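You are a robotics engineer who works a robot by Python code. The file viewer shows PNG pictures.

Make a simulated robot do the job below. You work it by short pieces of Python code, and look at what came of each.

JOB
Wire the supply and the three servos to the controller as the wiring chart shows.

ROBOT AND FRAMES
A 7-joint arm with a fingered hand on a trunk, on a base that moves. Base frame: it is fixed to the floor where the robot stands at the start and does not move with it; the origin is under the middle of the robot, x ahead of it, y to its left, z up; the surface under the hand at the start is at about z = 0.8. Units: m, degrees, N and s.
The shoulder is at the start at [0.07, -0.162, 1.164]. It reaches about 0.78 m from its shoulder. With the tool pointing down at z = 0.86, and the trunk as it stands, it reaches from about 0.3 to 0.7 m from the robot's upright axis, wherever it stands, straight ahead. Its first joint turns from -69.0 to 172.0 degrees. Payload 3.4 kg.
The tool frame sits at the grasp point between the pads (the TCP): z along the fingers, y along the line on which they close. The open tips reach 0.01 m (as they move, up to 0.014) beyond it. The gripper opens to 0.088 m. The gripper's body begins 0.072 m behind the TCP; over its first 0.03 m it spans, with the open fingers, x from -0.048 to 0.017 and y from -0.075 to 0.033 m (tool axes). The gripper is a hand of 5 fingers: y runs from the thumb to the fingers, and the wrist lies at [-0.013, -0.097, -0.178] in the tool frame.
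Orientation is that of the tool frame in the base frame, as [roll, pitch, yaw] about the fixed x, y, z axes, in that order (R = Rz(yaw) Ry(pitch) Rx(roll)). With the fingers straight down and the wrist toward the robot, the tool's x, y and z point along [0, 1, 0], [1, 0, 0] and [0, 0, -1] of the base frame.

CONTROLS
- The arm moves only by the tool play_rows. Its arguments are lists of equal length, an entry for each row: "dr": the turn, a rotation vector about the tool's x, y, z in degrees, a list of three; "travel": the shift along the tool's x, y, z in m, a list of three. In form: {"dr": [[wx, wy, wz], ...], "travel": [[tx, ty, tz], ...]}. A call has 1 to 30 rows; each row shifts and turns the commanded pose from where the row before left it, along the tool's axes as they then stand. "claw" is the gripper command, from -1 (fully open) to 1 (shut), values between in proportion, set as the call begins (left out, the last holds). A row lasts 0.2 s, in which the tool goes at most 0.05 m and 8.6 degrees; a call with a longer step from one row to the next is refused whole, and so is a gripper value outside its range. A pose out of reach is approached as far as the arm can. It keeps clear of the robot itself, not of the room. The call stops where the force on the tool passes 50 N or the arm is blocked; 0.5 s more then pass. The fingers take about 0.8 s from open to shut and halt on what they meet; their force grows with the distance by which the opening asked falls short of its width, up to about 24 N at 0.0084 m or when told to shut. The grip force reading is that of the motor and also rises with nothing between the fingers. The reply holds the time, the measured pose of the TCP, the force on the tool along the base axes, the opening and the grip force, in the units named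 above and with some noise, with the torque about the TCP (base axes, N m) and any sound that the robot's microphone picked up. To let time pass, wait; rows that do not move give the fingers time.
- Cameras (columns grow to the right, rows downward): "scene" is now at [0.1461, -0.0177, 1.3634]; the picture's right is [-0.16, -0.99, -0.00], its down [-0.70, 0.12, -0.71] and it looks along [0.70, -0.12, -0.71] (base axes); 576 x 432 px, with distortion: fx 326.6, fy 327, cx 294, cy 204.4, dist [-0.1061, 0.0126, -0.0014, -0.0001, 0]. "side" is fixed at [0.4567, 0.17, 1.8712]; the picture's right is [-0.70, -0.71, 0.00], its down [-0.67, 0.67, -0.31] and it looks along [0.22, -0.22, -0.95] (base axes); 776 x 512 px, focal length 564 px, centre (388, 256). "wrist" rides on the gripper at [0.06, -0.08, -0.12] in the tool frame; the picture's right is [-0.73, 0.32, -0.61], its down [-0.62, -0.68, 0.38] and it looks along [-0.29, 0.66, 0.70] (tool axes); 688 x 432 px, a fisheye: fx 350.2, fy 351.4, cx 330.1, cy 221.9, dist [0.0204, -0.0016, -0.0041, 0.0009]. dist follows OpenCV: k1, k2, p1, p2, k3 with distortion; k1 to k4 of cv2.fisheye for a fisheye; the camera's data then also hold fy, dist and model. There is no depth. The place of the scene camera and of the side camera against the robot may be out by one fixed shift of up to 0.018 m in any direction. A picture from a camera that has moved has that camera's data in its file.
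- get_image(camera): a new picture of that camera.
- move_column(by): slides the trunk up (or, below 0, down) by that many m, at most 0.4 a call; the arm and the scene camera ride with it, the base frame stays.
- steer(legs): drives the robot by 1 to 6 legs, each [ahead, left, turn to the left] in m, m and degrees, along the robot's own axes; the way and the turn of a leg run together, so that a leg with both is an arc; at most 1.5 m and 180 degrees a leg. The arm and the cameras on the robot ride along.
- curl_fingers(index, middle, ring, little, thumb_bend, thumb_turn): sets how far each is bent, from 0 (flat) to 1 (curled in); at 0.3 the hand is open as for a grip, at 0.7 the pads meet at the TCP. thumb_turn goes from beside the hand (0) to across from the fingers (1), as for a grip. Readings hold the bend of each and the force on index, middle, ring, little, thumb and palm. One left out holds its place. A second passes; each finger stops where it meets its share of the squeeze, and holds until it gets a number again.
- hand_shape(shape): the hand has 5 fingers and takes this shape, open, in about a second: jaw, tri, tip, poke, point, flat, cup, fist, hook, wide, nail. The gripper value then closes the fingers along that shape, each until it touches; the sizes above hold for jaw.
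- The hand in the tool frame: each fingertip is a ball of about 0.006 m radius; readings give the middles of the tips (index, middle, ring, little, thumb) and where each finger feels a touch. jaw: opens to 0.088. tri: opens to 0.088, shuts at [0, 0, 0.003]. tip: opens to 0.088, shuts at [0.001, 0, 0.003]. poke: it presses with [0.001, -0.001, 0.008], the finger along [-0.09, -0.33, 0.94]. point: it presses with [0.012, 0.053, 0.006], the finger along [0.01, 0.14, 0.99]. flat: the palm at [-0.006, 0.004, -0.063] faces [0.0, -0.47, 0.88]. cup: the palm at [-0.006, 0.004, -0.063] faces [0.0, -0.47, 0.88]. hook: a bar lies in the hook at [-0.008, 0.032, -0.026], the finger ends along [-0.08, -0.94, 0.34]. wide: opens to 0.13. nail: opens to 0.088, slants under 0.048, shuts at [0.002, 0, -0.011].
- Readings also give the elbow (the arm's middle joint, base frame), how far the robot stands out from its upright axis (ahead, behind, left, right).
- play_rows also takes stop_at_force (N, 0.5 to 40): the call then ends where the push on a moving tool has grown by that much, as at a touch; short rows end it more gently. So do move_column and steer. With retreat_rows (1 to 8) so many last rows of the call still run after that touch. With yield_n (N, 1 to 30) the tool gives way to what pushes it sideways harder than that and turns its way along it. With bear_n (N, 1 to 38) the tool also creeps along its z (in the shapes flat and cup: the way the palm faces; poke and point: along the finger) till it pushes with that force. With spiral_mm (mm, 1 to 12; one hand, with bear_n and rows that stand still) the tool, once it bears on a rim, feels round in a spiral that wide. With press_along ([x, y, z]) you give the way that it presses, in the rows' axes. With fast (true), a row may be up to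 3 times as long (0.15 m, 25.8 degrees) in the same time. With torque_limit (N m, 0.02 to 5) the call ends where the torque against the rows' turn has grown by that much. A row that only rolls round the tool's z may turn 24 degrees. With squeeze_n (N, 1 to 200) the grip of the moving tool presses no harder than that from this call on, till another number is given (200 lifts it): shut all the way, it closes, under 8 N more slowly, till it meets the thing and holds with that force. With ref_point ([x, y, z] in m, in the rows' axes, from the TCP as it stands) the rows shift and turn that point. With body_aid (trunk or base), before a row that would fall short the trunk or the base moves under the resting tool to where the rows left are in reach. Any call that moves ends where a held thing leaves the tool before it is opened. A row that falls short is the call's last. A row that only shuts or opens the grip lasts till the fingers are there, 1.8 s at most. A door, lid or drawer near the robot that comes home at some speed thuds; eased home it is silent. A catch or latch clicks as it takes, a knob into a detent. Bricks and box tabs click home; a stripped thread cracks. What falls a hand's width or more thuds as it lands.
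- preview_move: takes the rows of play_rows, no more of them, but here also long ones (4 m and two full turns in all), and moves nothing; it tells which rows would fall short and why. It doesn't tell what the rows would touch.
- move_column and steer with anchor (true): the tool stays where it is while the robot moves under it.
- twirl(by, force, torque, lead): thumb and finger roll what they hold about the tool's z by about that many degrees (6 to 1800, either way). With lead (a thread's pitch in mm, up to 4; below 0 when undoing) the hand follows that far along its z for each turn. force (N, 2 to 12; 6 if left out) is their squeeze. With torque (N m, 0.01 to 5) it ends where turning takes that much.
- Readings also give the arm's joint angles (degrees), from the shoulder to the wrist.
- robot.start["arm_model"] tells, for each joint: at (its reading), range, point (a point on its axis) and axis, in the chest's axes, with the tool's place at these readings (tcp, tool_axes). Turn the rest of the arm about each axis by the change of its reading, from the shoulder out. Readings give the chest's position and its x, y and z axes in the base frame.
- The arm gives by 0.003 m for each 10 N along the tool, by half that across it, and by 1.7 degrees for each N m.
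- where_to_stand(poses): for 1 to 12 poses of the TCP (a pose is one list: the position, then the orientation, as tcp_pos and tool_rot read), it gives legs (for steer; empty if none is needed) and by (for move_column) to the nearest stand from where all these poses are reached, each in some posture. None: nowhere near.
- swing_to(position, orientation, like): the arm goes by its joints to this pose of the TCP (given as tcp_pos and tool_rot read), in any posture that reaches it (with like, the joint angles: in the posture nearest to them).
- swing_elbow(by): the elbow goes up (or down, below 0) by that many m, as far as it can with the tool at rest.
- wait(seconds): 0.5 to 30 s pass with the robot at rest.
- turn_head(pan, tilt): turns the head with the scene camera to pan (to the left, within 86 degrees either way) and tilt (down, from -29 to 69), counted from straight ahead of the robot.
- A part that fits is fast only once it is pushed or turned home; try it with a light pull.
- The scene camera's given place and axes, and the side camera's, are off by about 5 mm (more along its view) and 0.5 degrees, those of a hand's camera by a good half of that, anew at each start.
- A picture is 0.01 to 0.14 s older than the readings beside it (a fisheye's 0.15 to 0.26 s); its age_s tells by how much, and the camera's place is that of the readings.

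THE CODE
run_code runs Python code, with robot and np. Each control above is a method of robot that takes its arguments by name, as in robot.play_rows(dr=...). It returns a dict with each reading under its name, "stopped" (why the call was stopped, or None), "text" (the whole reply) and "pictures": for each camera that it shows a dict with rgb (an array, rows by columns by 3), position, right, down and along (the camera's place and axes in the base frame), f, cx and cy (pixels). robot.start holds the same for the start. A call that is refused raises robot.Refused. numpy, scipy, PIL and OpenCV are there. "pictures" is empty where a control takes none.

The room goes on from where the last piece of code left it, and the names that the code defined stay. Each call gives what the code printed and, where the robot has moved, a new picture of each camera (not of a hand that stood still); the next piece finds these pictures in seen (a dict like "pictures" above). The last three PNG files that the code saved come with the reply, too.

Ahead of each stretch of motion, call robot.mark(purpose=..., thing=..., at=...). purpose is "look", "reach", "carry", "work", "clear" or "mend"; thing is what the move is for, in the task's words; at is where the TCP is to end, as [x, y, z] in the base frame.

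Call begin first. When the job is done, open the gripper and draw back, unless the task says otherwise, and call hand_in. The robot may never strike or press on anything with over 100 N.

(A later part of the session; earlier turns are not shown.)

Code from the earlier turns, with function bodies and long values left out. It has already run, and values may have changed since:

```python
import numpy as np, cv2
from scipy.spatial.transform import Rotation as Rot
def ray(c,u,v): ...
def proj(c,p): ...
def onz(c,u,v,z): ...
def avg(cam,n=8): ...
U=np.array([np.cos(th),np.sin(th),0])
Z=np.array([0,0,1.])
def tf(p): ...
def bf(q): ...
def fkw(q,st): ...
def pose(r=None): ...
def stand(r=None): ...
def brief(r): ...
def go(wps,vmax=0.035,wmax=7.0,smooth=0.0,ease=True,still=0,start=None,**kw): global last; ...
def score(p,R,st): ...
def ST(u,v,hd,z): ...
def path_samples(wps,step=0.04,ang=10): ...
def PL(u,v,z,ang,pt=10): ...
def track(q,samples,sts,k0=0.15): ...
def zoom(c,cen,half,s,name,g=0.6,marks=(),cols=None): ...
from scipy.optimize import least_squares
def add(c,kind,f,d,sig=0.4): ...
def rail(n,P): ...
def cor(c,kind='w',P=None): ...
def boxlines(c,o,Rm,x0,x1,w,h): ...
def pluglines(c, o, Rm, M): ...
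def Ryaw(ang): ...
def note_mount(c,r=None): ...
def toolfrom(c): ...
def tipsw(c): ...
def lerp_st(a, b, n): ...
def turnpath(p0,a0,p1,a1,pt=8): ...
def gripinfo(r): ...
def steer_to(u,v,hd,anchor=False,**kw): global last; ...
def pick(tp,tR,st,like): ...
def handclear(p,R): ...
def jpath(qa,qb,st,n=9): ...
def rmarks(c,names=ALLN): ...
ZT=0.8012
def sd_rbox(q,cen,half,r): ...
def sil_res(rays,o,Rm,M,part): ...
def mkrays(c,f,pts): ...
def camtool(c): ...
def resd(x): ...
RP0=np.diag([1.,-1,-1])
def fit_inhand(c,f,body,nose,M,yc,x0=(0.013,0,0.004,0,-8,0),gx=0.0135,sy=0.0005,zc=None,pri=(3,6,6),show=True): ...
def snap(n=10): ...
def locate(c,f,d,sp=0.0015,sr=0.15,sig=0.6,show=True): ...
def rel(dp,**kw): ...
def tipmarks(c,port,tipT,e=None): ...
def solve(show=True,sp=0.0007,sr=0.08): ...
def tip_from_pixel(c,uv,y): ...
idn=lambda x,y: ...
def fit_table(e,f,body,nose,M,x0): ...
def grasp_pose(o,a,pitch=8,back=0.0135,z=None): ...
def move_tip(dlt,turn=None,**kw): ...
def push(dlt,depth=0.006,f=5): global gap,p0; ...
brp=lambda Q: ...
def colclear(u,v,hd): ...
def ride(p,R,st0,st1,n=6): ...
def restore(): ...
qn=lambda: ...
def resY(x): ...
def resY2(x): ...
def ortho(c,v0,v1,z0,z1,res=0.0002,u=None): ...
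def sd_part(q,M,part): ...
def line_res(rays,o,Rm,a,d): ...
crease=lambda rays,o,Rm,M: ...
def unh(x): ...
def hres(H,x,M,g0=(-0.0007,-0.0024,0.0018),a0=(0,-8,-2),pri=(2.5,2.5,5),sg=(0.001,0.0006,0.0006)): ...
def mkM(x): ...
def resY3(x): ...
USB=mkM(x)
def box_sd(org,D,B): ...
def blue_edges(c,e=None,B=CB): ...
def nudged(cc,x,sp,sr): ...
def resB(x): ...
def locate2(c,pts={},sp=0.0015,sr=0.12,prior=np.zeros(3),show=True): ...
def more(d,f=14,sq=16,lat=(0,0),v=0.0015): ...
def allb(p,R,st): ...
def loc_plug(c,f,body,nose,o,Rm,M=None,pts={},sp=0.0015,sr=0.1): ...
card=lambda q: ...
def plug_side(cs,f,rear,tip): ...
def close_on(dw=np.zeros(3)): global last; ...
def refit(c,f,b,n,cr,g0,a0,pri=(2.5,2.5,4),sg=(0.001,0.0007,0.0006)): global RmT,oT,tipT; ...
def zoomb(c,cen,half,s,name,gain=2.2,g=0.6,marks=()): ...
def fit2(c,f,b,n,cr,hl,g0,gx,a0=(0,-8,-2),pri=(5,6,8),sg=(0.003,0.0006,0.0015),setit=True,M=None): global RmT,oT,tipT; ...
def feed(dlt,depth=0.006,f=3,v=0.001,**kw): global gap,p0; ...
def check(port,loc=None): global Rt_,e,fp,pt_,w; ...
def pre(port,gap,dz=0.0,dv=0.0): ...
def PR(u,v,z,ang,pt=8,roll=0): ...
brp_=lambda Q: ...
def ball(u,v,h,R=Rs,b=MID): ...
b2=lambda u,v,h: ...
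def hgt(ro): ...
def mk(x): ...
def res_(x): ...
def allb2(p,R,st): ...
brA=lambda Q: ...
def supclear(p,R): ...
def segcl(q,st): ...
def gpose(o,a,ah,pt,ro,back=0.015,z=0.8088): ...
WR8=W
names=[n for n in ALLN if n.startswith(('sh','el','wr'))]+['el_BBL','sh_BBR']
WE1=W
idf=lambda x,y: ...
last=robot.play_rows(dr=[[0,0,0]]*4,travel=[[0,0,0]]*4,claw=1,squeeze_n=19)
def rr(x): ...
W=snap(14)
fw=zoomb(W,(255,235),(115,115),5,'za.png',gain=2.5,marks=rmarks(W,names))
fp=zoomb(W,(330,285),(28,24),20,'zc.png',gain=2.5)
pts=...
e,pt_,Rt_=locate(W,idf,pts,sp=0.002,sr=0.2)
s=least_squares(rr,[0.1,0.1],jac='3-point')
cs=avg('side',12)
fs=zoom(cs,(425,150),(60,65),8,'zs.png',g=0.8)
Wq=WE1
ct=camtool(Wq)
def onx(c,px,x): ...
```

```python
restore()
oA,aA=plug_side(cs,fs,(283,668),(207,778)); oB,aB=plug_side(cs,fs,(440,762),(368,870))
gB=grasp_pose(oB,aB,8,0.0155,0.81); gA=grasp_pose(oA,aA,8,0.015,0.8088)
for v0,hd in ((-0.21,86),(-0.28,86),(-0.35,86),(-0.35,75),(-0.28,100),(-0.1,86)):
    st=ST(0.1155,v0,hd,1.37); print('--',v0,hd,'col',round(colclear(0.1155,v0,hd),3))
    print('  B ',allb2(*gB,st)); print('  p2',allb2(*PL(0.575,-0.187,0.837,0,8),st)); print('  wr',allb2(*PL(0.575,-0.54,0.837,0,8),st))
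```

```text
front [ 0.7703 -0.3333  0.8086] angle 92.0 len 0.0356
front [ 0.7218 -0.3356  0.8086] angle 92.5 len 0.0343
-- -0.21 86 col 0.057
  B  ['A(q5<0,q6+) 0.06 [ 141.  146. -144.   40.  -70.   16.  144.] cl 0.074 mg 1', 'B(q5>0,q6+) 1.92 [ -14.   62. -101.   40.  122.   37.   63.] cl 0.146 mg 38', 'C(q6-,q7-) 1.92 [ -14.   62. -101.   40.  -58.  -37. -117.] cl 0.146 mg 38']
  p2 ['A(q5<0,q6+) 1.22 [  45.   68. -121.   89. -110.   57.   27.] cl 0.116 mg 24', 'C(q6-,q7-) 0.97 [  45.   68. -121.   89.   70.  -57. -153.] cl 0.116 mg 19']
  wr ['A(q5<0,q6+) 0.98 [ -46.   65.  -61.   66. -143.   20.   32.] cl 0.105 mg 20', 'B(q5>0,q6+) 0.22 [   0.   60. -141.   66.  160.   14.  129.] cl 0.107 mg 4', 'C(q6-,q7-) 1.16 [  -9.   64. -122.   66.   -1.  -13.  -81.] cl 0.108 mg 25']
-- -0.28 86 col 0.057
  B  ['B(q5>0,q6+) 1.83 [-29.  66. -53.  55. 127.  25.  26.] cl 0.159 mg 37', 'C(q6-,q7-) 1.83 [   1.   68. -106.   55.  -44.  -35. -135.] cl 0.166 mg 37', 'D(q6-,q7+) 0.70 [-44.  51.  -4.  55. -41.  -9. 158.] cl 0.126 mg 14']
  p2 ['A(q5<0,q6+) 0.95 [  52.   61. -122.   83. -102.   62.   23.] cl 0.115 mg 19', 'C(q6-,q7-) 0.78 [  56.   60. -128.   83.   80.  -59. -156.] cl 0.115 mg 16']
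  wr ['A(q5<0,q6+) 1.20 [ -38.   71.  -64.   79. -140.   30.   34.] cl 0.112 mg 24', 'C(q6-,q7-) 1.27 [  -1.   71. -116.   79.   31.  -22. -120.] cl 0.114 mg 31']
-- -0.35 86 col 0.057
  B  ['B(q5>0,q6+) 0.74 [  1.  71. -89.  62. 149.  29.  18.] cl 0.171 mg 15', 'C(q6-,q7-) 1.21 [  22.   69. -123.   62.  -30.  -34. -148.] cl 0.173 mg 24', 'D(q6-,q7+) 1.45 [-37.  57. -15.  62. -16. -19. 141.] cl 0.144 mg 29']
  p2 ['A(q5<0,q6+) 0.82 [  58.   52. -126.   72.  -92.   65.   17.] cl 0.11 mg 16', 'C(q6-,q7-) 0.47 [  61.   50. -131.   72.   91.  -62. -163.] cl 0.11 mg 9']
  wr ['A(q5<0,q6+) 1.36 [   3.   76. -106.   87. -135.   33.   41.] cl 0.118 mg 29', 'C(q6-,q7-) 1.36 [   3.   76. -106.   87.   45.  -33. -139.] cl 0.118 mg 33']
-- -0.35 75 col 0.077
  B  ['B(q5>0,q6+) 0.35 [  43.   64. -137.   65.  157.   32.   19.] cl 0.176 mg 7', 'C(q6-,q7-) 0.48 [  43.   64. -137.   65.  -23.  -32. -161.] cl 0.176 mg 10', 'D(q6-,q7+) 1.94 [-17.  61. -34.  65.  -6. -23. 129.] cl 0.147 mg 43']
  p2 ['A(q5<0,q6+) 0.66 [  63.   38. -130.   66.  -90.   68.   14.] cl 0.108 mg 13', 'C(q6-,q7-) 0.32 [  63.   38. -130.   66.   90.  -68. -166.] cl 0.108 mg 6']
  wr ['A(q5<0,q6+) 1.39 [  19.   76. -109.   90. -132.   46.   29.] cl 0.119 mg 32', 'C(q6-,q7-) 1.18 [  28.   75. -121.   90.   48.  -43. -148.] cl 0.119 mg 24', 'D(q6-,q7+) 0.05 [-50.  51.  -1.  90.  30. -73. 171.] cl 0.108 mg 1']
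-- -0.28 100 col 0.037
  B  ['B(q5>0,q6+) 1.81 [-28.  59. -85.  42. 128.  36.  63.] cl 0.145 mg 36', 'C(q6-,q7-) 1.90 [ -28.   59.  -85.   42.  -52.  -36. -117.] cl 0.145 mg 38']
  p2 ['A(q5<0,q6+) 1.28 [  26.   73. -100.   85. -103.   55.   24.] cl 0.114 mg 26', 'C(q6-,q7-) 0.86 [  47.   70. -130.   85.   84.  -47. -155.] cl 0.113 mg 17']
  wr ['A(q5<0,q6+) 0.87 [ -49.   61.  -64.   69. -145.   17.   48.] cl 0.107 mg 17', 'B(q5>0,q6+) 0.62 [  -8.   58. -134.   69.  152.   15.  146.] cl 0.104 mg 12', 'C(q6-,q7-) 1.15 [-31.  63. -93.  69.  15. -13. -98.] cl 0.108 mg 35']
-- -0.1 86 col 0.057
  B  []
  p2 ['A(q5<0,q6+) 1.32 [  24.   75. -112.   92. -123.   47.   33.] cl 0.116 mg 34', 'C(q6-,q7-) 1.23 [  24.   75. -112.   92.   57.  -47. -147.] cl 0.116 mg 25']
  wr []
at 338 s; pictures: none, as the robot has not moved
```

```python
restore()
st=stand()
brC=lambda Q:(Q[:,2]<0)&(Q[:,5]<0)&(Q[:,6]<0)
S0p=PL(0.590,-0.376,0.915,0,8); tr=track(qn(),path_samples([pose(),S0p],0.03),st); qs=tr[-1][0]; print(qs.round(0))
E=(gB[0]+Z*0.075,gB[1]); Q,cl,mg,EL=score(*E,st); m=brC(Q)
for q_,c_,g_,el in list(zip(Q[m],cl[m],mg[m],EL[m]))[::2]: print(q_.round(0),round(c_,3),round(g_),tf(el).round(2))
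i=np.argmin(np.where(m,np.abs(Q[:,2]+85),999)); qe=Q[i]; print('end',qe.round(0))
for f in np.linspace(0,1,9):
    q_=qs+(qe-qs)*f; pp,RR,pts_,axs=fkw(q_,st); print(round(f,2),tf(pp).round(3),handclear(pp,RR),np.array(segcl(q_,st)),tf(RR[:,2]).round(2))
wps=[E,gB,(gB[0]+Z*0.03,gB[1]),PL(0.715,-0.345,0.90,80,8),PL(0.66,-0.31,0.94,50,8),PL(0.585,-0.25,0.94,18,8),PL(0.565,-0.20,0.89,2,8),PL(0.568,-0.187,0.838,0,8),PL(0.60,-0.187,0.837,0,8)]
sm=path_samples(wps,0.04,10); tr=track(qe,sm,st)
for k,(t,ps) in enumerate(zip(tr,sm)): print(k,t[0].round(0),round(t[2]),np.array(segcl(t[0],st)),tf(ps[0]).round(3),handclear(*ps))
```

```text
[   1.   91.  -98.  103. -132.   39.   35.]
[  14.   76. -140.   67.  -47.  -51. -120.] 0.19 7 [ 0.57 -0.25  1.27]
[   0.   79. -119.   67.  -50.  -47. -124.] 0.19 28 [ 0.57 -0.26  1.28]
[ -21.   80.  -92.   67.  -54.  -43. -128.] 0.19 38 [ 0.57 -0.28  1.29]
[ -42.   79.  -64.   67.  -57.  -39. -132.] 0.189 24 [ 0.56 -0.3   1.3 ]
[ -57.   76.  -42.   67.  -60.  -35. -136.] 0.188 9 [ 0.56 -0.31  1.3 ]
end [ -21.   80.  -92.   67.  -54.  -43. -128.]
0.0 [ 0.59  -0.376  0.915] (0.106, 0.038) [0.289 0.124] [ 0.14  0.   -0.99]
0.12 [ 0.57  -0.376  0.897] (0.087, 0.032) [0.285 0.134] [-0.08  0.06 -0.99]
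0.25 [ 0.56  -0.368  0.883] (0.072, 0.024) [0.281 0.144] [-0.24  0.16 -0.96]
0.38 [ 0.562 -0.357  0.872] (0.059, 0.008) [0.276 0.154] [-0.35  0.25 -0.9 ]
0.5 [ 0.576 -0.345  0.864] (0.051, 0.0) [0.271 0.163] [-0.4   0.31 -0.86]
0.62 [ 0.602 -0.337  0.861] (0.047, 0.0) [0.266 0.172] [-0.4   0.33 -0.86]
0.75 [ 0.636 -0.335  0.862] (0.049, 0.0) [0.261 0.179] [-0.34  0.31 -0.89]
0.88 [ 0.678 -0.339  0.871] (0.059, 0.0) [0.256 0.185] [-0.21  0.24 -0.95]
1.0 [ 0.724 -0.351  0.889] (0.08, 0.028) [0.252 0.191] [-0.01  0.14 -0.99]
0 [ -21.   80.  -92.   67.  -54.  -43. -128.] 38 [0.251 0.19 ] [ 0.723 -0.351  0.888] (0.079, 0.027)
1 [ -19.   72.  -91.   56.  -56.  -40. -126.] 41 [0.217 0.174] [ 0.723 -0.351  0.85 ] (0.042, 0.023)
2 [ -18.   62.  -91.   40.  -62.  -35. -118.] 38 [0.167 0.144] [ 0.723 -0.351  0.813] (0.004, 0.001)
3 [ -19.   70.  -90.   53.  -57.  -39. -125.] 42 [0.209 0.17 ] [ 0.723 -0.351  0.843] (0.034, 0.023)
4 [ -20.   78.  -89.   68.  -46.  -40. -132.] 40 [0.244 0.18 ] [ 0.719 -0.348  0.871] (0.063, 0.016)
5 [ -20.   85.  -89.   79.  -38.  -41. -136.] 36 [0.27  0.182] [ 0.715 -0.345  0.9  ] (0.091, 0.023)
6 [ -18.   89.  -88.   90.  -22.  -42. -144.] 28 [0.284 0.164] [ 0.697 -0.333  0.913] (0.093, 0.035)
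7 [ -16.   93.  -86.   99.   -8.  -44. -150.] 22 [0.294 0.149] [ 0.678 -0.322  0.927] (0.099, 0.046)
8 [ -14.   96.  -83.  107.    6.  -47. -154.] 18 [0.301 0.139] [ 0.66 -0.31  0.94] (0.111, 0.059)
9 [ -12.   96.  -80.  111.   17.  -51. -157.] 15 [0.301 0.127] [ 0.641 -0.295  0.94 ] (0.118, 0.059)
10 [ -10.   95.  -76.  114.   28.  -55. -158.] 14 [0.3   0.116] [ 0.622 -0.28   0.94 ] (0.106, 0.059)
11 [  -8.   94.  -73.  116.   37.  -60. -157.] 15 [0.297 0.107] [ 0.604 -0.265  0.94 ] (0.094, 0.059)
12 [  -6.   92.  -70.  118.   45.  -65. -156.] 16 [0.293 0.1  ] [ 0.585 -0.25   0.94 ] (0.082, 0.062)
13 [  -3.   86.  -67.  112.   52.  -70. -156.] 11 [0.272 0.094] [ 0.575 -0.225  0.915] (0.093, 0.045)
14 [   1.   79.  -64.  105.   58.  -74. -156.] 7 [0.247 0.095] [ 0.565 -0.2    0.89 ] (0.081, 0.031)
15 [   2.   74.  -64.   98.   58.  -74. -158.] 7 [0.227 0.102] [ 0.566 -0.194  0.864] (0.055, 0.021)
16 [   4.   69.  -65.   91.   58.  -73. -160.] 8 [0.206 0.108] [ 0.568 -0.187  0.838] (0.029, 0.019)
17 [   5.   69.  -65.   84.   61.  -71. -167.] 5 [0.209 0.133] [ 0.6   -0.187  0.837] (0.028, 0.0)
at 338 s; pictures: none, as the robot has not moved
```

```python
restore()
p,R=pose()
S0p=PL(0.595,-0.372,0.975,0,8); tr=track(qn(),path_samples([pose(),S0p],0.03),st); qs=tr[-1][0]
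E=(gB[0]+Z*0.135,gB[1]); Q,cl,mg,EL=score(*E,st); m=brC(Q); i=np.argmin(np.where(m,np.abs(Q[:,2]+92),999)); qe=Q[i]; print(qs.round(0),qe.round(0))
ok=True
for f in np.linspace(0,1,9):
    q_=qs+(qe-qs)*f; pp,RR,pts_,axs=fkw(q_,st); hc=handclear(pp,RR); print(round(f,2),tf(pp).round(3),hc,np.array(segcl(q_,st))); ok&=min(hc)>0.03
if ok:
    robot.mark(purpose='clear',thing='yellow plug in the SHOULDER servo',at=[float(x) for x in S0p[0]])
    go([(p-U*0.009,R),(p-U*0.013,R)],vmax=0.005,ease=False,claw=0.3,squeeze_n=9); gripinfo(last)
    go([PL(0.592,-0.377,0.87,0,8),S0p],vmax=0.035,smooth=0.4)
    robot.mark(purpose='reach',thing='first plug of the green lead',at=[float(x) for x in gB[0]])
    last=robot.swing_to(position=[float(x) for x in E[0]],orientation=[float(x) for x in Rot.from_matrix(E[1]).as_euler('xyz',degrees=True)],like=[float(x) for x in qe]); brief(last)
```

```text
[   2.  103.  -97.  113. -131.   39.   32.] [  20.   91. -136.   81.  -54.  -48. -128.]
0.0 [ 0.595 -0.372  0.975] (0.104, 0.095) [0.306 0.15 ]
0.12 [ 0.57  -0.375  0.956] (0.096, 0.083) [0.306 0.154]
0.25 [ 0.557 -0.369  0.942] (0.095, 0.078) [0.306 0.158]
0.38 [ 0.558 -0.359  0.932] (0.1, 0.06) [0.306 0.164]
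0.5 [ 0.572 -0.349  0.925] (0.111, 0.047) [0.304 0.17 ]
0.62 [ 0.598 -0.343  0.922] (0.108, 0.036) [0.301 0.177]
0.75 [ 0.633 -0.341  0.923] (0.11, 0.038) [0.297 0.186]
0.88 [ 0.676 -0.345  0.932] (0.107, 0.051) [0.293 0.195]
1.0 [ 0.724 -0.351  0.949] (0.093, 0.075) [0.289 0.206]
t 338.9 stop None tcp(uvz) [ 0.5953 -0.377   0.836 ] x [ 0.9907 -0.0017  0.1357] z [ 0.1357 -0.0037 -0.9907]
  F(uvz) [-0.2  0.5 -0.6] T [ 0.   -0.03  0.  ] w 0.0313 ff 0.0 [0.0, 0.1, 0.0, 0.1, 0.0, 0.0] q [1.2, 76.9, -98.2, 85.7, -127.2, 36.4, 31.3] elb [ 0.5747 -0.2523  1.2721] chest [ 0.117  -0.2094  1.3694]
  > joints allow a turn about the tool's z of: [300.0, -30.0]
338.9 idx [ 5.9 21.2  3.4] mid [-8.9 21.6  3.4] th [ -1.8 -22.7   2.2] yaw -1.5 [0.0, 0.1, 0.0, 0.1, 0.0, 0.0] [0.56, 0.56, 0.98, 0.99, 0.58, 1.0]
t 340.4 stop None tcp(uvz) [ 0.5934 -0.3734  0.9738] x [ 0.9895 -0.      0.1444] z [ 0.1444  0.0017 -0.9895]
  F(uvz) [ 0.7  0.6 -0.5] T [-0.02  0.   -0.02] w 0.0315 ff 0.1 [0.0, 0.1, 0.0, 0.0, 0.0, 0.1] q [0.0, 102.5, -96.3, 114.7, -133.4, 39.6, 35.3] elb [ 0.5858 -0.2535  1.4083] chest [ 0.117  -0.2094  1.3694]
  > joints allow a turn about the tool's z of: [160.0, -30.0]
t 344.2 stop None tcp(uvz) [ 0.7243 -0.3524  0.9482] x [-0.0398  0.9897  0.1374] z [-0.009   0.1372 -0.9905]
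  F(uvz) [-0.9 -0.4  0.2] T [0.01 0.03 0.02] w 0.0315 ff 0.0 [0.0, 0.0, 0.0, 0.0, 0.1, 0.0] q [11.4, 91.3, -127.6, 82.1, -53.6, -48.1, -128.7] elb [ 0.5857 -0.2655  1.349 ] chest [ 0.1187 -0.212   1.3704]
at 344 s; pictures: scene, wrist, side
```

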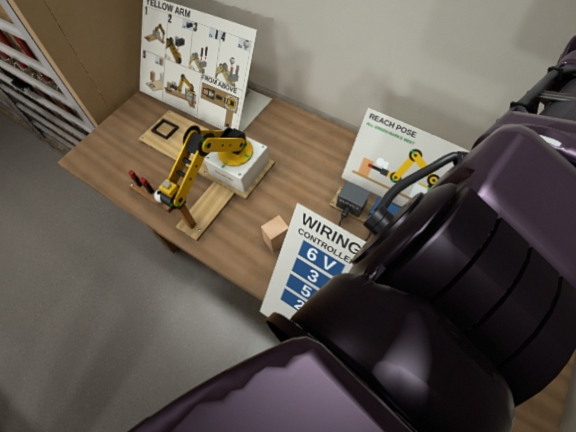

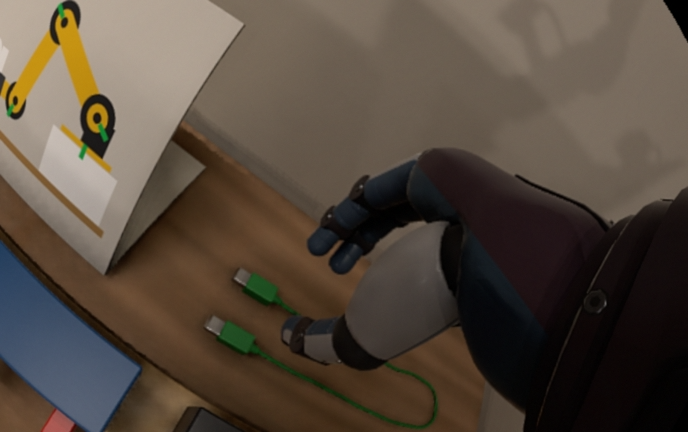

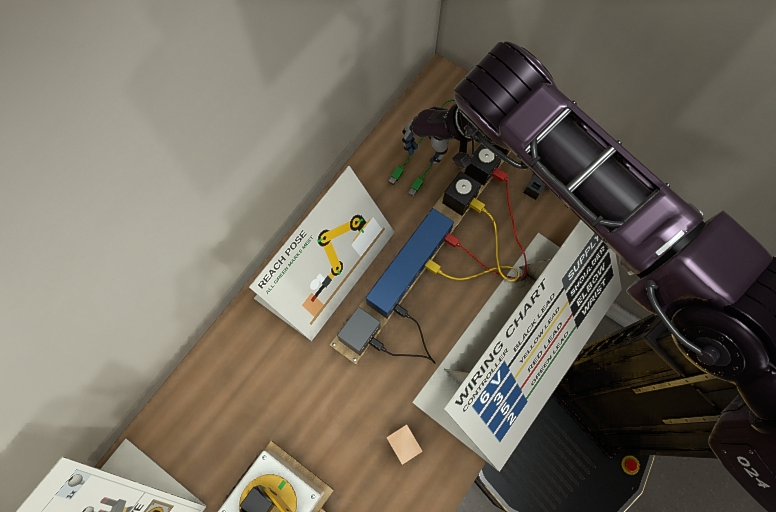

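```python
restore()
W=snap(8); e=cor(W)
a=onz(e,252,343,ZT+0.011); b=onz(e,208,322,ZT+0.009); print(tf(a),tf(b),np.degrees(np.arctan2(*tf(b-a)[[1,0]])), tf(oB))
mid=(a+b)/2; ang=np.degrees(np.arctan2(*tf(b-a)[[1,0]])); o_=mid+Ryaw(ang)[:,0]*0.008; o_[2]=ZT+0.00735; print(tf(o_))
gB=grasp_pose((o_+oB)/2,91,8,0.0155,0.81)
go([(gB[0]+Z*0.032,gB[1])],vmax=0.025,still=2); print(tf(pose()[0]),qn().round(0))
W=snap(12); e=cor(W); cen=proj(e,o_-0.008*Ryaw(91)[:,0])
fy=zoomb(W,cen,(56,48),9,'zb.png',gain=1.6)
```

```text
[ 0.732  -0.3654  0.8122] [ 0.7268 -0.3284  0.8102] 97.90514328192963 [ 0.7218 -0.3356  0.8086]
[ 0.7283 -0.339   0.8085]
t 346.3 stop None tcp(uvz) [ 0.7254 -0.3518  0.8433] x [-0.019   0.9893  0.1444] z [-0.001   0.1444 -0.9895]
  F(uvz) [-0.6  0.6 -0.3] T [-0.02 -0.01  0.03] w 0.0315 ff 0.1 [0.1, 0.1, 0.1, 0.1, 0.1, 0.1] q [-0.9, 69.2, -121.8, 55.8, -46.7, -45.2, -118.9] elb [ 0.555  -0.261   1.2361] chest [ 0.1185 -0.2105  1.3683]
  > mean force: [0.21, -0.2, -0.05]
  > joints allow a turn about the tool's z of: [60.0, -30.0]
[ 0.7254 -0.3518  0.8433] [  -1.   69. -122.   56.  -47.  -45. -119.]
zb.png origin 221 248 scale 9
at 346 s; pictures: scene, wrist, side, zb.png
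```

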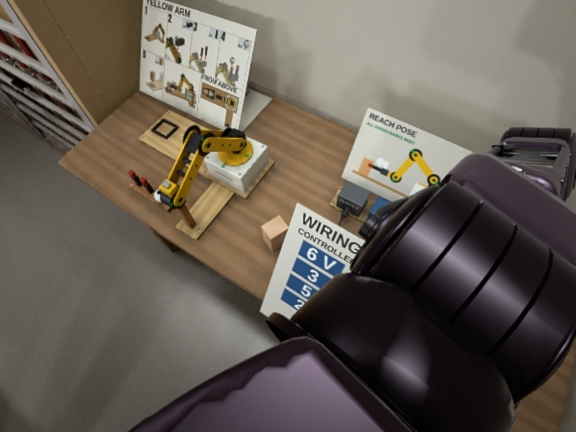

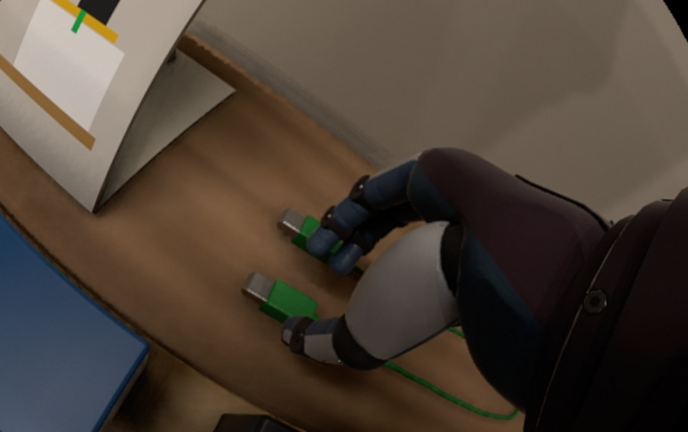

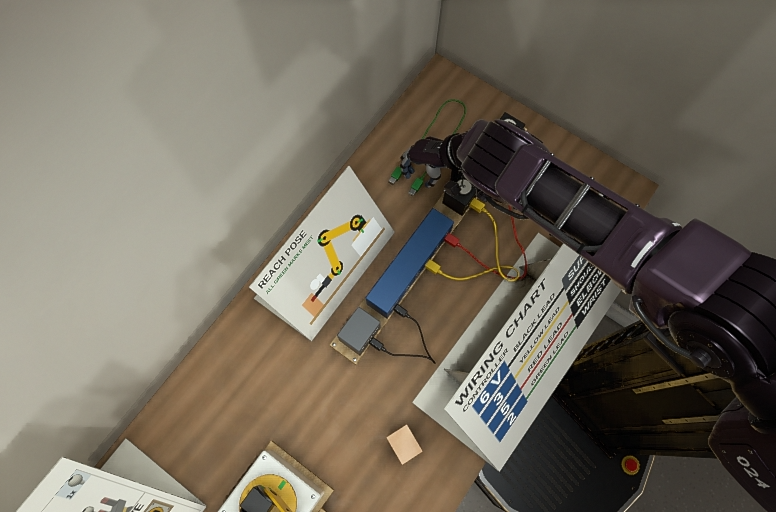

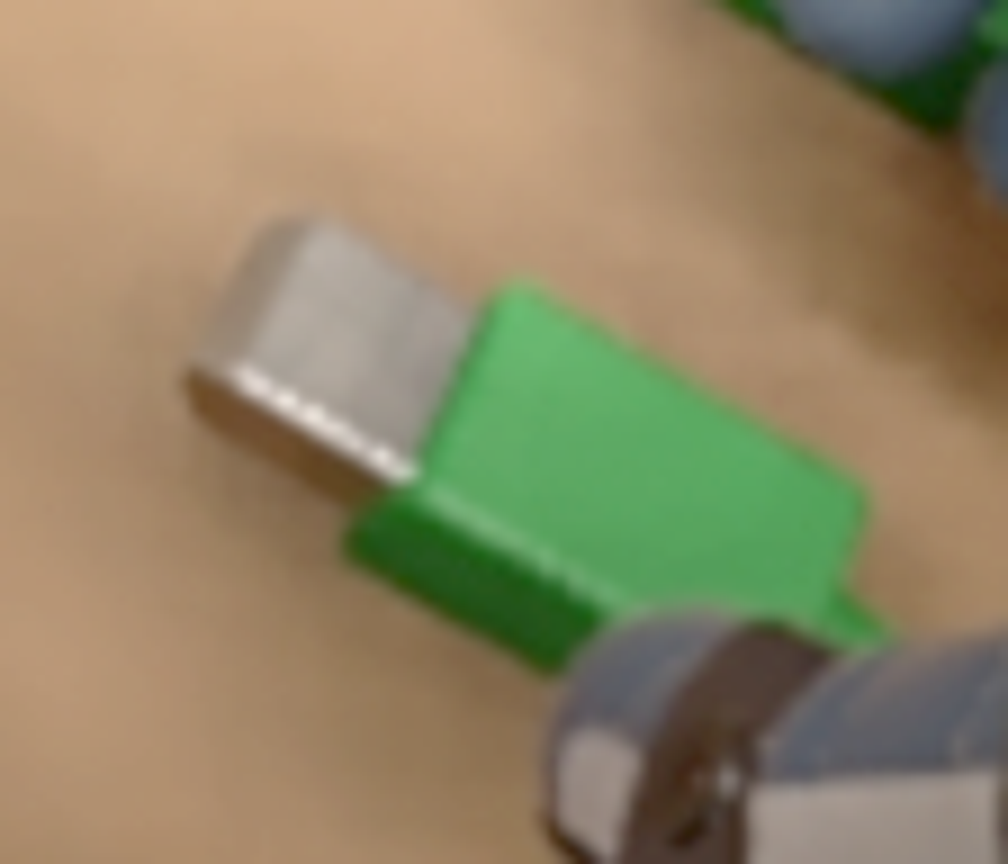

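```python
restore()
body=[(550,285),(700,378),(845,470),(872,505),(850,570),(498,288),(340,545),(420,602),(540,675)]
nose=[(345,222),(455,303),(270,228),(220,320),(184,380),(250,452),(330,500)]
oB,aB=fit_table(e,fy,body,nose,USB,(0.726,-0.338,92))
pw,Rw=toolfrom(W); p,R=pose(); print(tf(pw-p)*1e3)
gB=grasp_pose(oB,aB,8,0.0158,0.8098); gB=(gB[0]+(p-pw)*0.5,gB[1]); print(tf(gB[0]))
go([(gB[0]+Z*0.018,gB[1]),gB],vmax=0.005,ease=False,stop_at_force=2.2,still=2); gripinfo(last); print(tf(pose()[0]-gB[0])*1e3)
W=snap(10); e=cor(W)
fy=zoomb(W,(295,288),(54,44),10,'za.png',gain=1.6,marks=pluglines(e,oB,Ryaw(aB),USB))
```

```text
front centre, angle [ 726.61 -341.51   92.69] rms 1.23
[-0.0641 -2.1179 -0.36  ]
[ 0.7284 -0.3566  0.813 ]
t 348.3 stop None tcp(uvz) [ 0.7283 -0.3577  0.8141] x [-0.0518  0.9892  0.1374] z [-0.0055  0.1373 -0.9905]
  F(uvz) [ 0.1  0.3 -0.9] T [ 0.03 -0.01 -0.01] w 0.0315 ff 0.1 [0.0, 0.0, 0.0, 0.0, 0.0, 0.1] q [-6.2, 60.0, -121.9, 39.2, -48.9, -41.9, -110.6] elb [ 0.5282 -0.274   1.1926] chest [ 0.1183 -0.2106  1.3683]
  > mean force: [0.01, -0.1, -0.24]
  > joints allow a turn about the tool's z of: [60.0, -10.0]
348.3 idx [ 6.9 20.8  3. ] mid [-6.8 20.6  3.5] th [ -0.7 -21.6   1.9] yaw 0.8 [0.0, 0.0, 0.0, 0.0, 0.0, 0.1] [0.56, 0.56, 0.95, 0.96, 0.55, 1.0]
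[-0.1451 -1.0563  1.1492]
za.png origin 241 244 scale 10
at 348 s; pictures: scene, wrist, side, za.png
```

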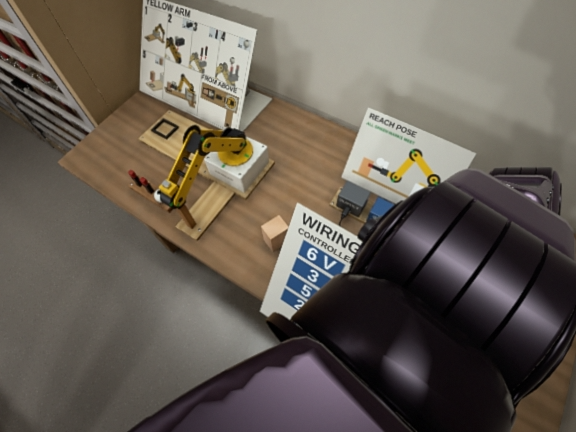

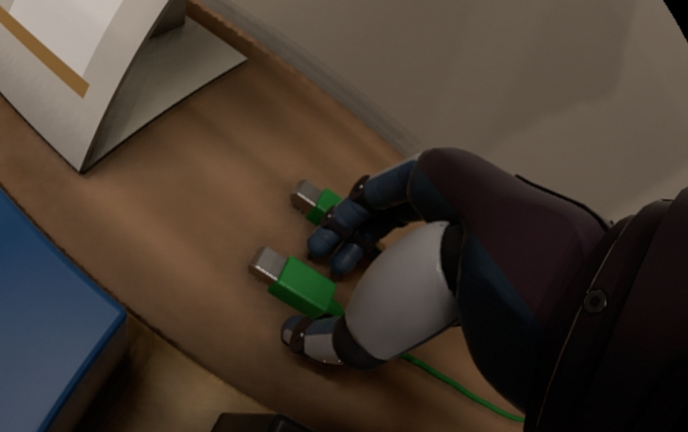

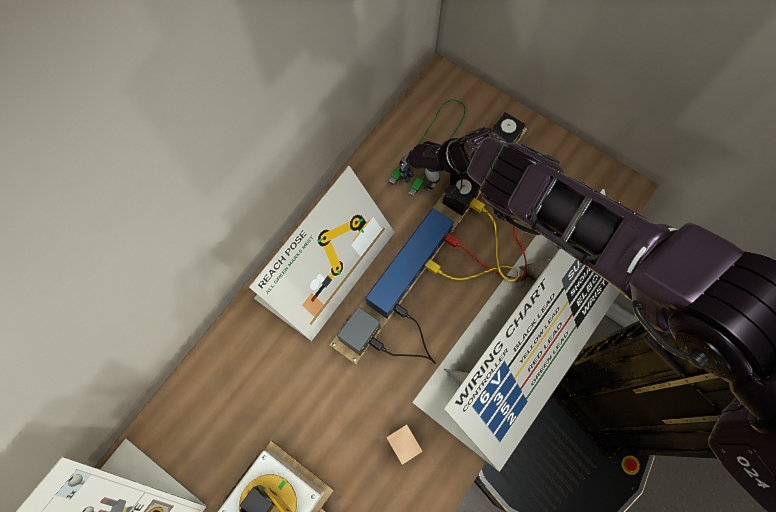

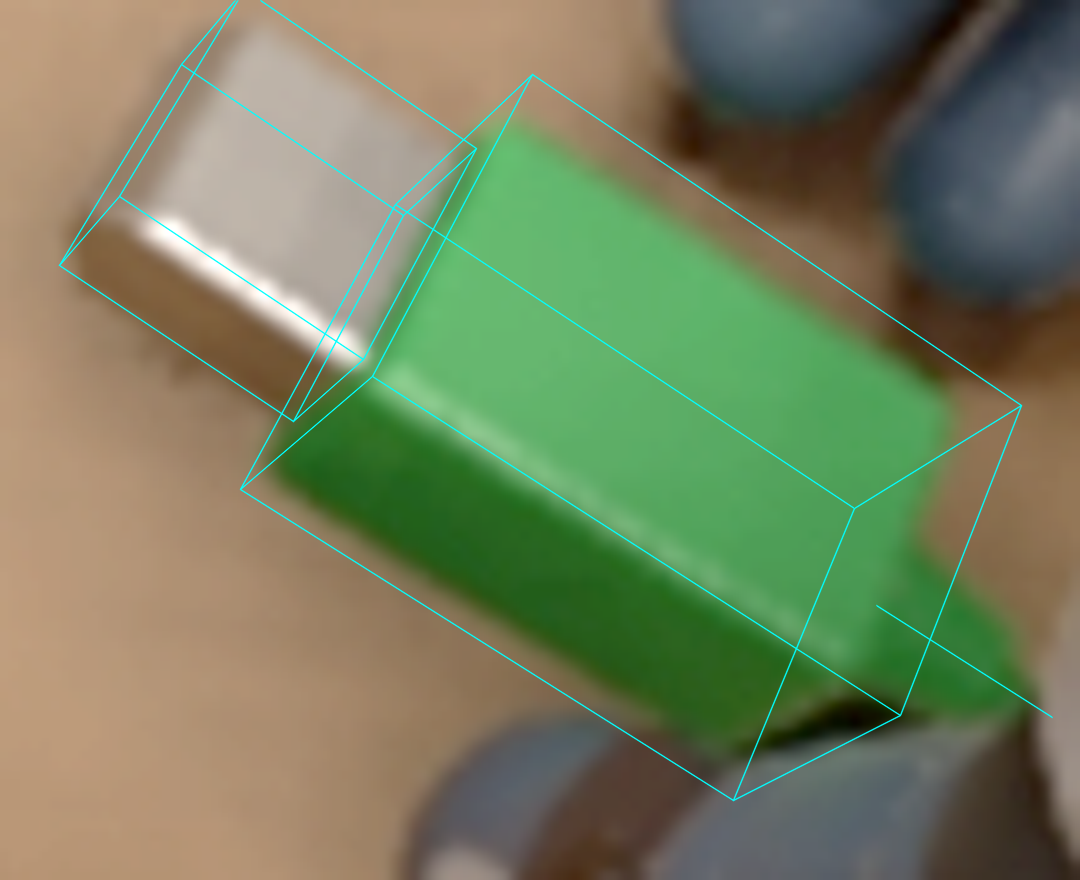

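```python
restore()
body=[(545,135),(720,252),(920,372),(953,412),(930,500),(480,128),(262,465),(400,565),(560,662),(720,752)]
nose=[(290,28),(440,130),(200,35),(130,150),(72,245),(160,332),(250,392)]
oB,aB=fit_table(e,fy,body,nose,USB,(0.7266,-0.340,92.7))
pw,Rw=toolfrom(W); print('plug front in tool',(Rw.T@(oB-pw)).round(4),tf(pw))
g=grasp_pose(oB,aB,8,0.0152,0.8096); dw=g[0]-pw; print(tf(dw)*1e3)
close_on(dw)
W=snap(12); e=cor(W)
fy=zoomb(W,(295,286),(54,46),10,'zb.png',gain=1.7)
```

```text
front centre, angle [ 726.36 -340.8    92.73] rms 1.74
plug front in tool [ 0.0168 -0.002   0.0071] [ 0.7292 -0.3583  0.8133]
[-1.1     1.9063 -0.7419]
t 349.8 stop None tcp(uvz) [ 0.7277 -0.3559  0.8135] x [-0.0518  0.9892  0.1374] z [-0.0055  0.1373 -0.9905]
  F(uvz) [-0.2 -0.3  0.7] T [ 0.    0.   -0.02] w 0.012 ff 8.9 [2.6, 3.8, 0.0, 0.0, 6.7, 0.0] q [-5.6, 60.3, -121.7, 40.4, -48.4, -42.1, -111.8] elb [ 0.5292 -0.2695  1.1995] chest [ 0.1182 -0.2106  1.3683]
  > mean force: [0.08, 0.39, 0.13]
  > touch: [[0.007, 0.0078, 0.003], [-0.007, 0.0065, 0.0026], -, -, [0.0, -0.0096, 0.0018]]
  > joints allow a turn about the tool's z of: [60.0, -10.0]
349.8 idx [ 6.6 10.5  2.8] mid [-7.3 11.1  3.6] th [  0.2 -13.    1.9] yaw -2.5 [2.6, 3.8, 0.0, 0.0, 6.7, 0.0] [0.65, 0.66, 0.97, 0.97, 0.64, 1.0]
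zb.png origin 241 240 scale 10
at 350 s; pictures: scene, wrist, side, zb.png
```

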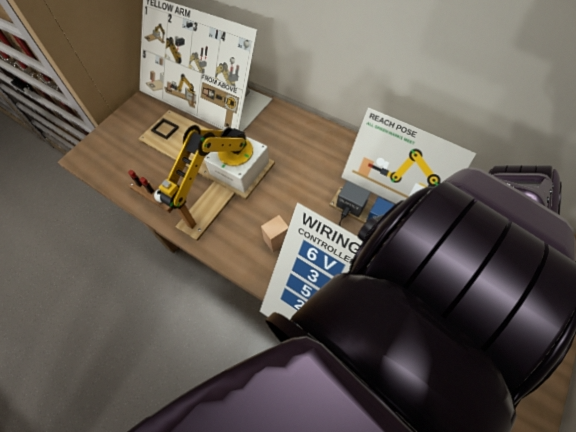

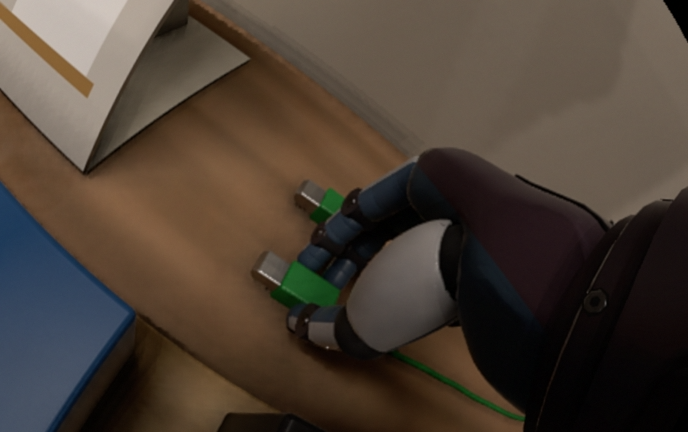

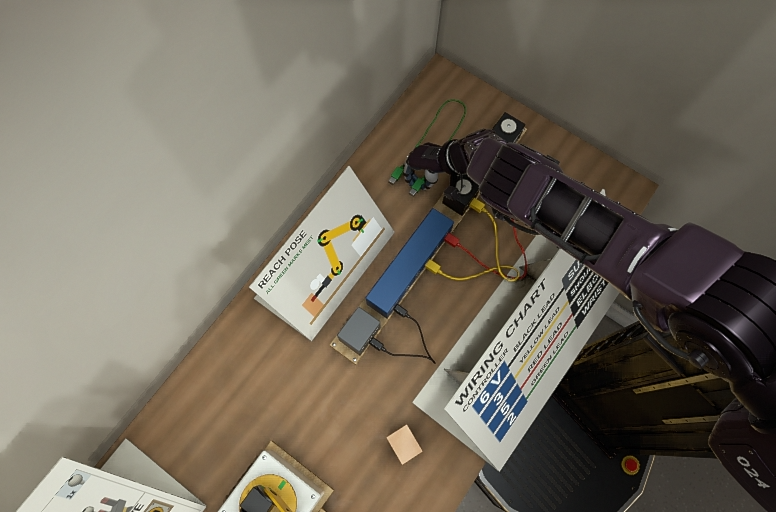

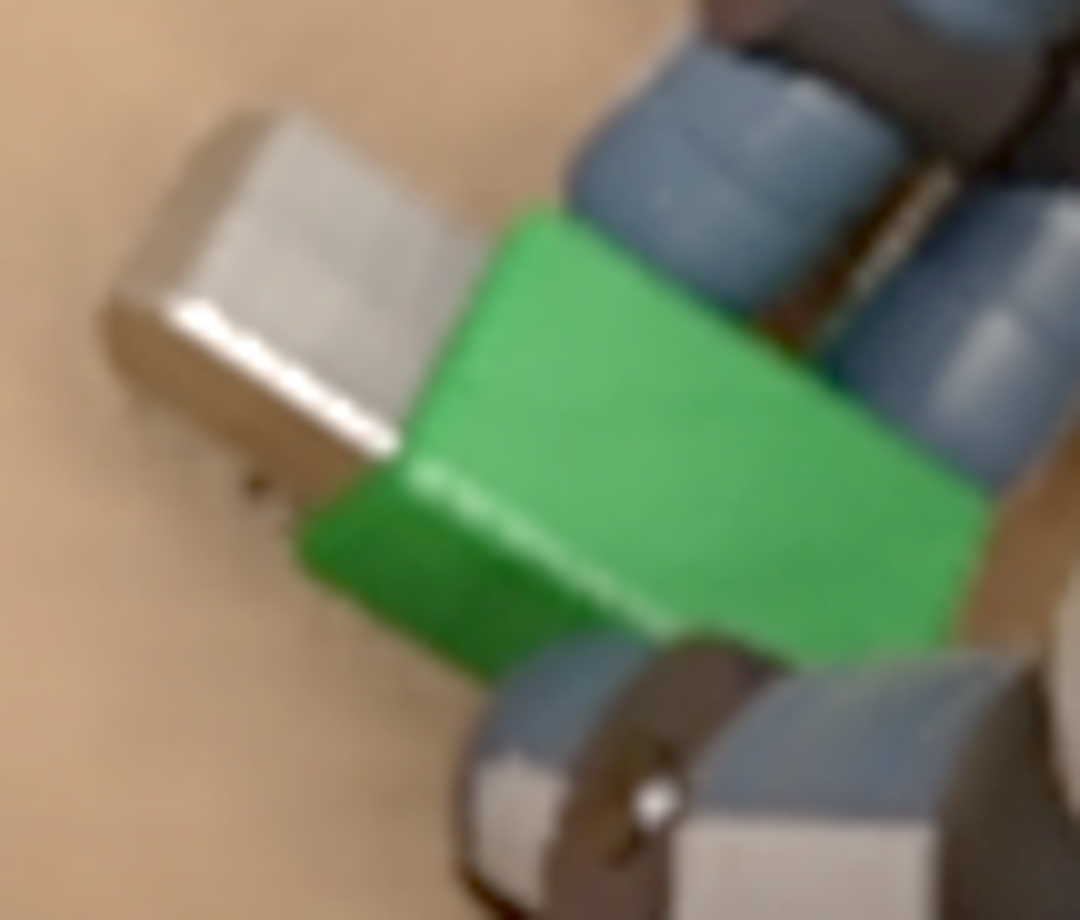

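```python
restore()
WG1=W
body=[(580,218),(750,325),(965,478),(995,520),(965,600),(515,212),(294,550),(380,622),(480,682)]
nose=[(330,125),(460,222),(235,112),(165,215),(100,325),(190,420),(290,488)]
o_,a_=fit_table(e,fy,body,nose,USB,(0.7264,-0.341,92.7))
pw,Rw=toolfrom(W)
oT=Rw.T@(o_-pw); RmT=Rw.T@Ryaw(a_); tipT=oT+USB['nl']*RmT[:,0]
print('oT',oT.round(4),'tip',tipT.round(4),'grip',(oT-0.0145*RmT[:,0]).round(4),Rot.from_matrix(RmT@RP0.T).as_euler('xyz',degrees=True).round(1),tf(pw))
cr=[(275,130),(228,215),(185,285)]; hl=[(195,315),(255,352),(320,395),(385,440)]
s=fit2(W,fy,body,nose,cr,hl,(0.0005,-0.0015,0.0045),0.0145,a0=(3.6,-8,0),pri=(4,2,3),sg=(0.002,0.0005,0.001),setit=False)
oT1,RmT1,tipT1=oT.copy(),RmT.copy(),tipT.copy()
robot.mark(purpose='carry',thing='first plug of the green lead to controller port 2',at=[float(x) for x in bf([0.568,-0.187,0.838])])
go([PL(0.727,-0.356,0.84,92,8),PL(0.718,-0.35,0.905,80,8),PL(0.665,-0.335,0.95,50,8),PL(0.59,-0.30,0.95,16,8)],vmax=0.028,wmax=6.5,smooth=0.6,squeeze_n=12); gripinfo(last)
steer_to(0.1155,-0.125,86); gripinfo(last)
cs=avg('side',6); fs=zoom(cs,(450,195),(110,115),5,'zs.png',g=0.7)
```

```text
front centre, angle [ 725.77 -340.24   92.51] rms 0.8
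oT [ 0.0144 -0.0029  0.0073] tip [ 0.0264 -0.0028  0.0089] grip [ 0.0001 -0.003   0.0053] [ 0.3 -7.9  0.5] [ 0.7294 -0.3554  0.8138]
[14.1 -2.2  8.4  1.5 -8.8  0.7] ± [0.2 0.4 0.6 0.8 0.9 0.6] rms 0.72 grip [-0.0002 -0.0024  0.0062] tip [ 0.026  -0.0021  0.0102]
t 353.4 stop None tcp(uvz) [ 0.5894 -0.2985  0.9498] x [0.9533 0.268  0.1392] z [ 0.1349  0.0343 -0.9903]
  F(uvz) [ 0.2 -0.5 -0.2] T [ 0.04 -0.02  0.05] w 0.0103 ff 12.3 [4.6, 7.2, 0.0, 0.1, 11.5, 0.0] q [15.2, 96.8, -99.1, 118.7, 40.0, -58.1, -151.7] elb [ 0.5886 -0.26    1.3759] chest [ 0.1183 -0.2103  1.3683]
  > touch: [[0.0082, 0.0071, 0.0026], [-0.0078, 0.0073, 0.0046], -, -, [-0.0016, -0.009, 0.0026]]
  > joints allow a turn about the tool's z of: [130.0, -80.0]
353.4 idx [ 8.2 10.6  3.1] mid [-8.4  9.4  3.9] th [ -0.9 -12.4   2.7] yaw 4.1 [4.6, 7.2, 0.0, 0.1, 11.5, 0.0] [0.66, 0.66, 1.0, 1.0, 0.64, 1.0]
t 354.9 stop None tcp(uvz) [ 0.5937 -0.2153  0.9487] x [0.9536 0.268  0.1374] z [ 0.1333  0.0338 -0.9905]
  F(uvz) [-0.   0.5 -0.1] T [-0.05 -0.   -0.01] w 0.0105 ff 11.7 [4.4, 7.5, 0.0, 0.1, 11.8, 0.0] q [15.2, 96.8, -99.0, 118.7, 40.2, -58.2, -151.9] elb [ 0.5878 -0.1757  1.3722] chest [ 0.1219 -0.1267  1.3682]
  > touch: [[0.0079, 0.0068, 0.003], [-0.0078, 0.007, 0.0034], -, -, [-0.0002, -0.0082, 0.0029]]
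  base [ 0.1186 -0.1279] 85.9 stands out [0.261, 0.261, 0.261, 0.535]
354.9 idx [ 8.2 10.6  3.1] mid [-5.6  9.7  2.6] th [  0.4 -12.8   2.2] yaw 3.7 [4.4, 7.5, 0.0, 0.1, 11.8, 0.0] [0.66, 0.67, 1.0, 1.0, 0.64, 1.0]
zs.png origin 340 80 scale 5
at 355 s; pictures: scene, wrist, side, zs.png
```

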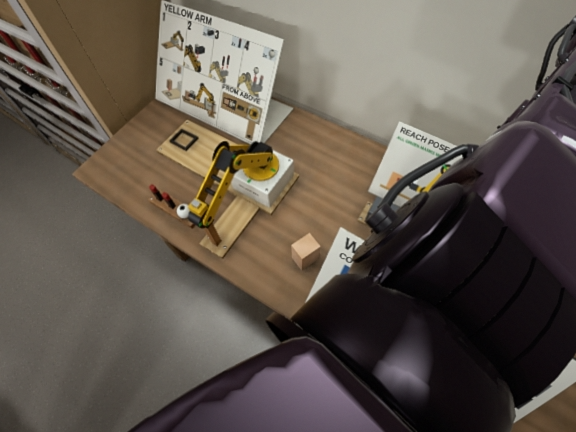

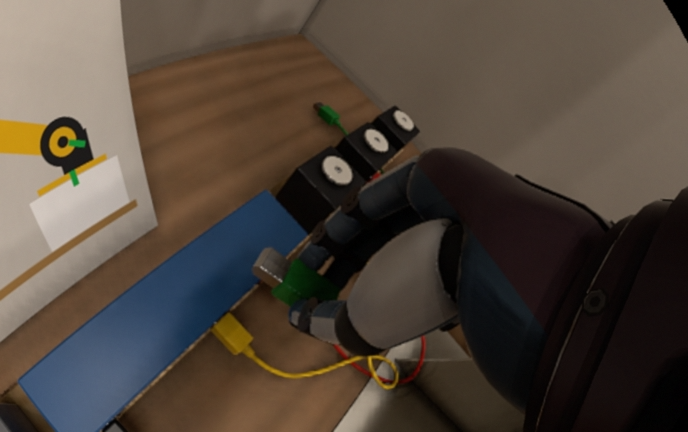

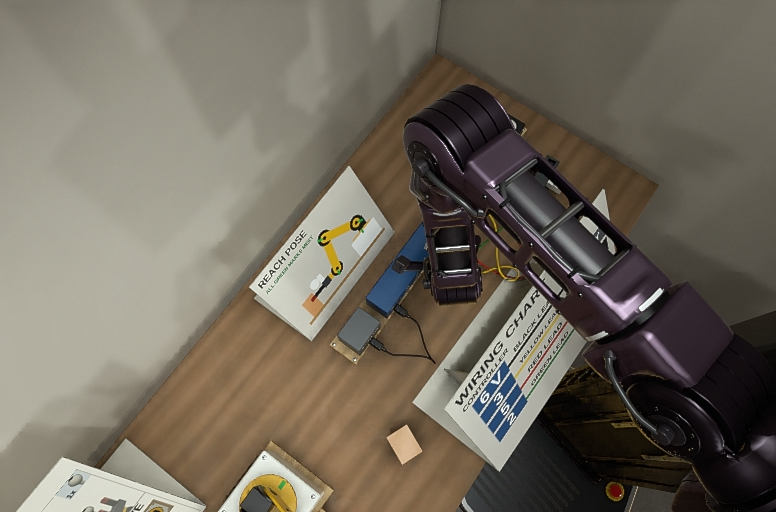

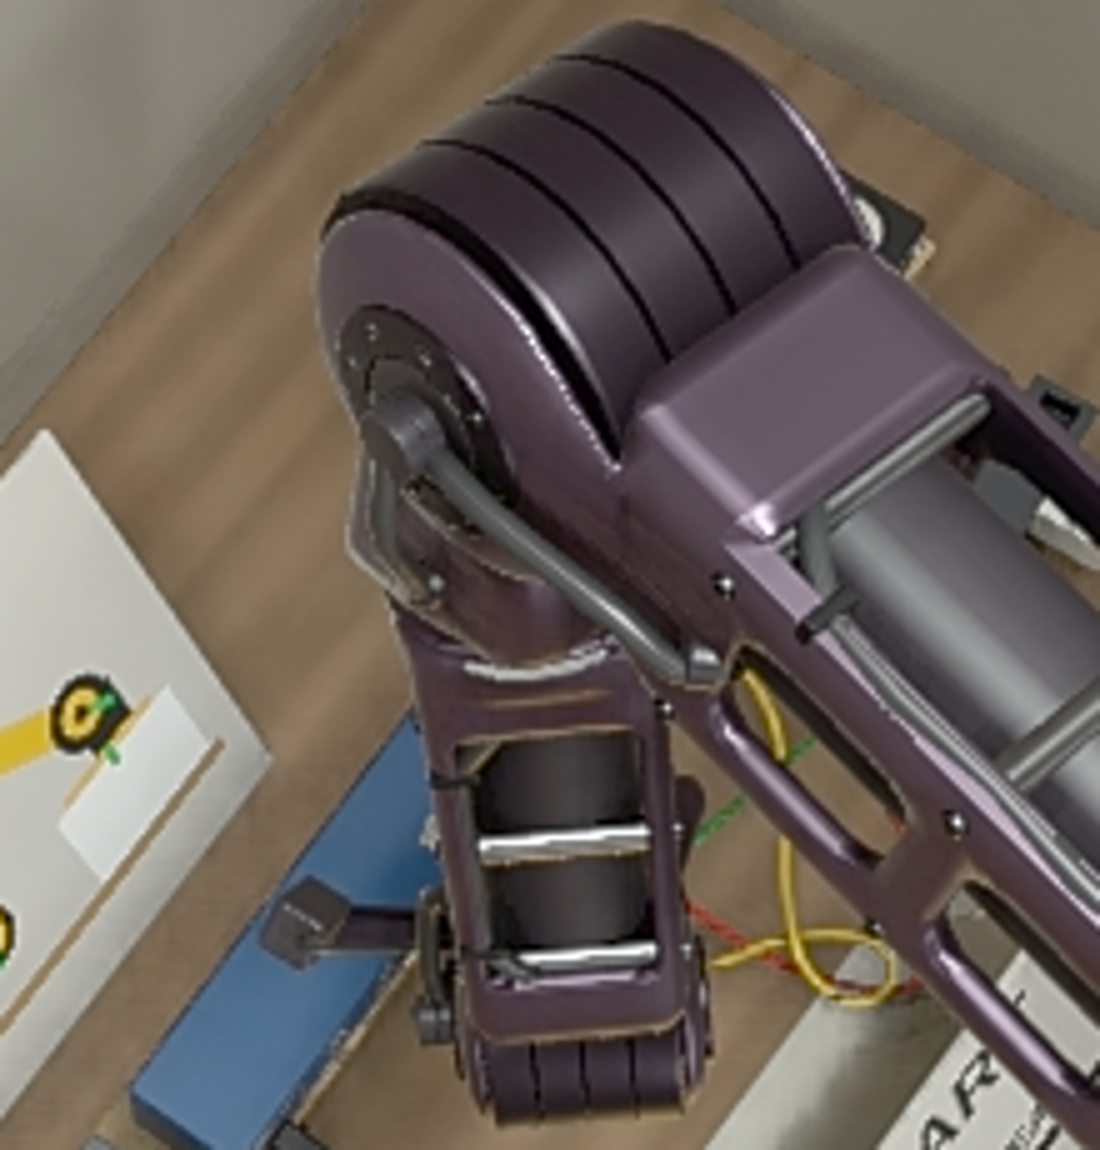

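```python
restore()
W=snap(14); e=cor(W)
fw=zoomb(W,(360,150),(75,65),8,'za.png',gain=2.0)
fp=zoomb(W,(295,284),(54,44),10,'zb.png',gain=2.0,marks=pluglines(camtool(W),oT,RmT,USB))
print(tf(onz(e,315,104,ZT+0.008)),tf(onz(e,338,121,ZT+0.01)),tf(onz(e,346,133,ZT+0.012)))
cs=avg('side',12); e2=cor(cs,'s')
fs=zoom(cs,(500,225),(55,60),9,'zs.png',g=0.7)
```

```text
za.png origin 285 85 scale 8
zb.png origin 241 240 scale 10
[ 0.736  -0.51    0.8092] [ 0.6982 -0.5174  0.8112] [ 0.6777 -0.5082  0.8132]
zs.png origin 445 165 scale 9
at 355 s; pictures: za.png, zb.png, zs.png
```

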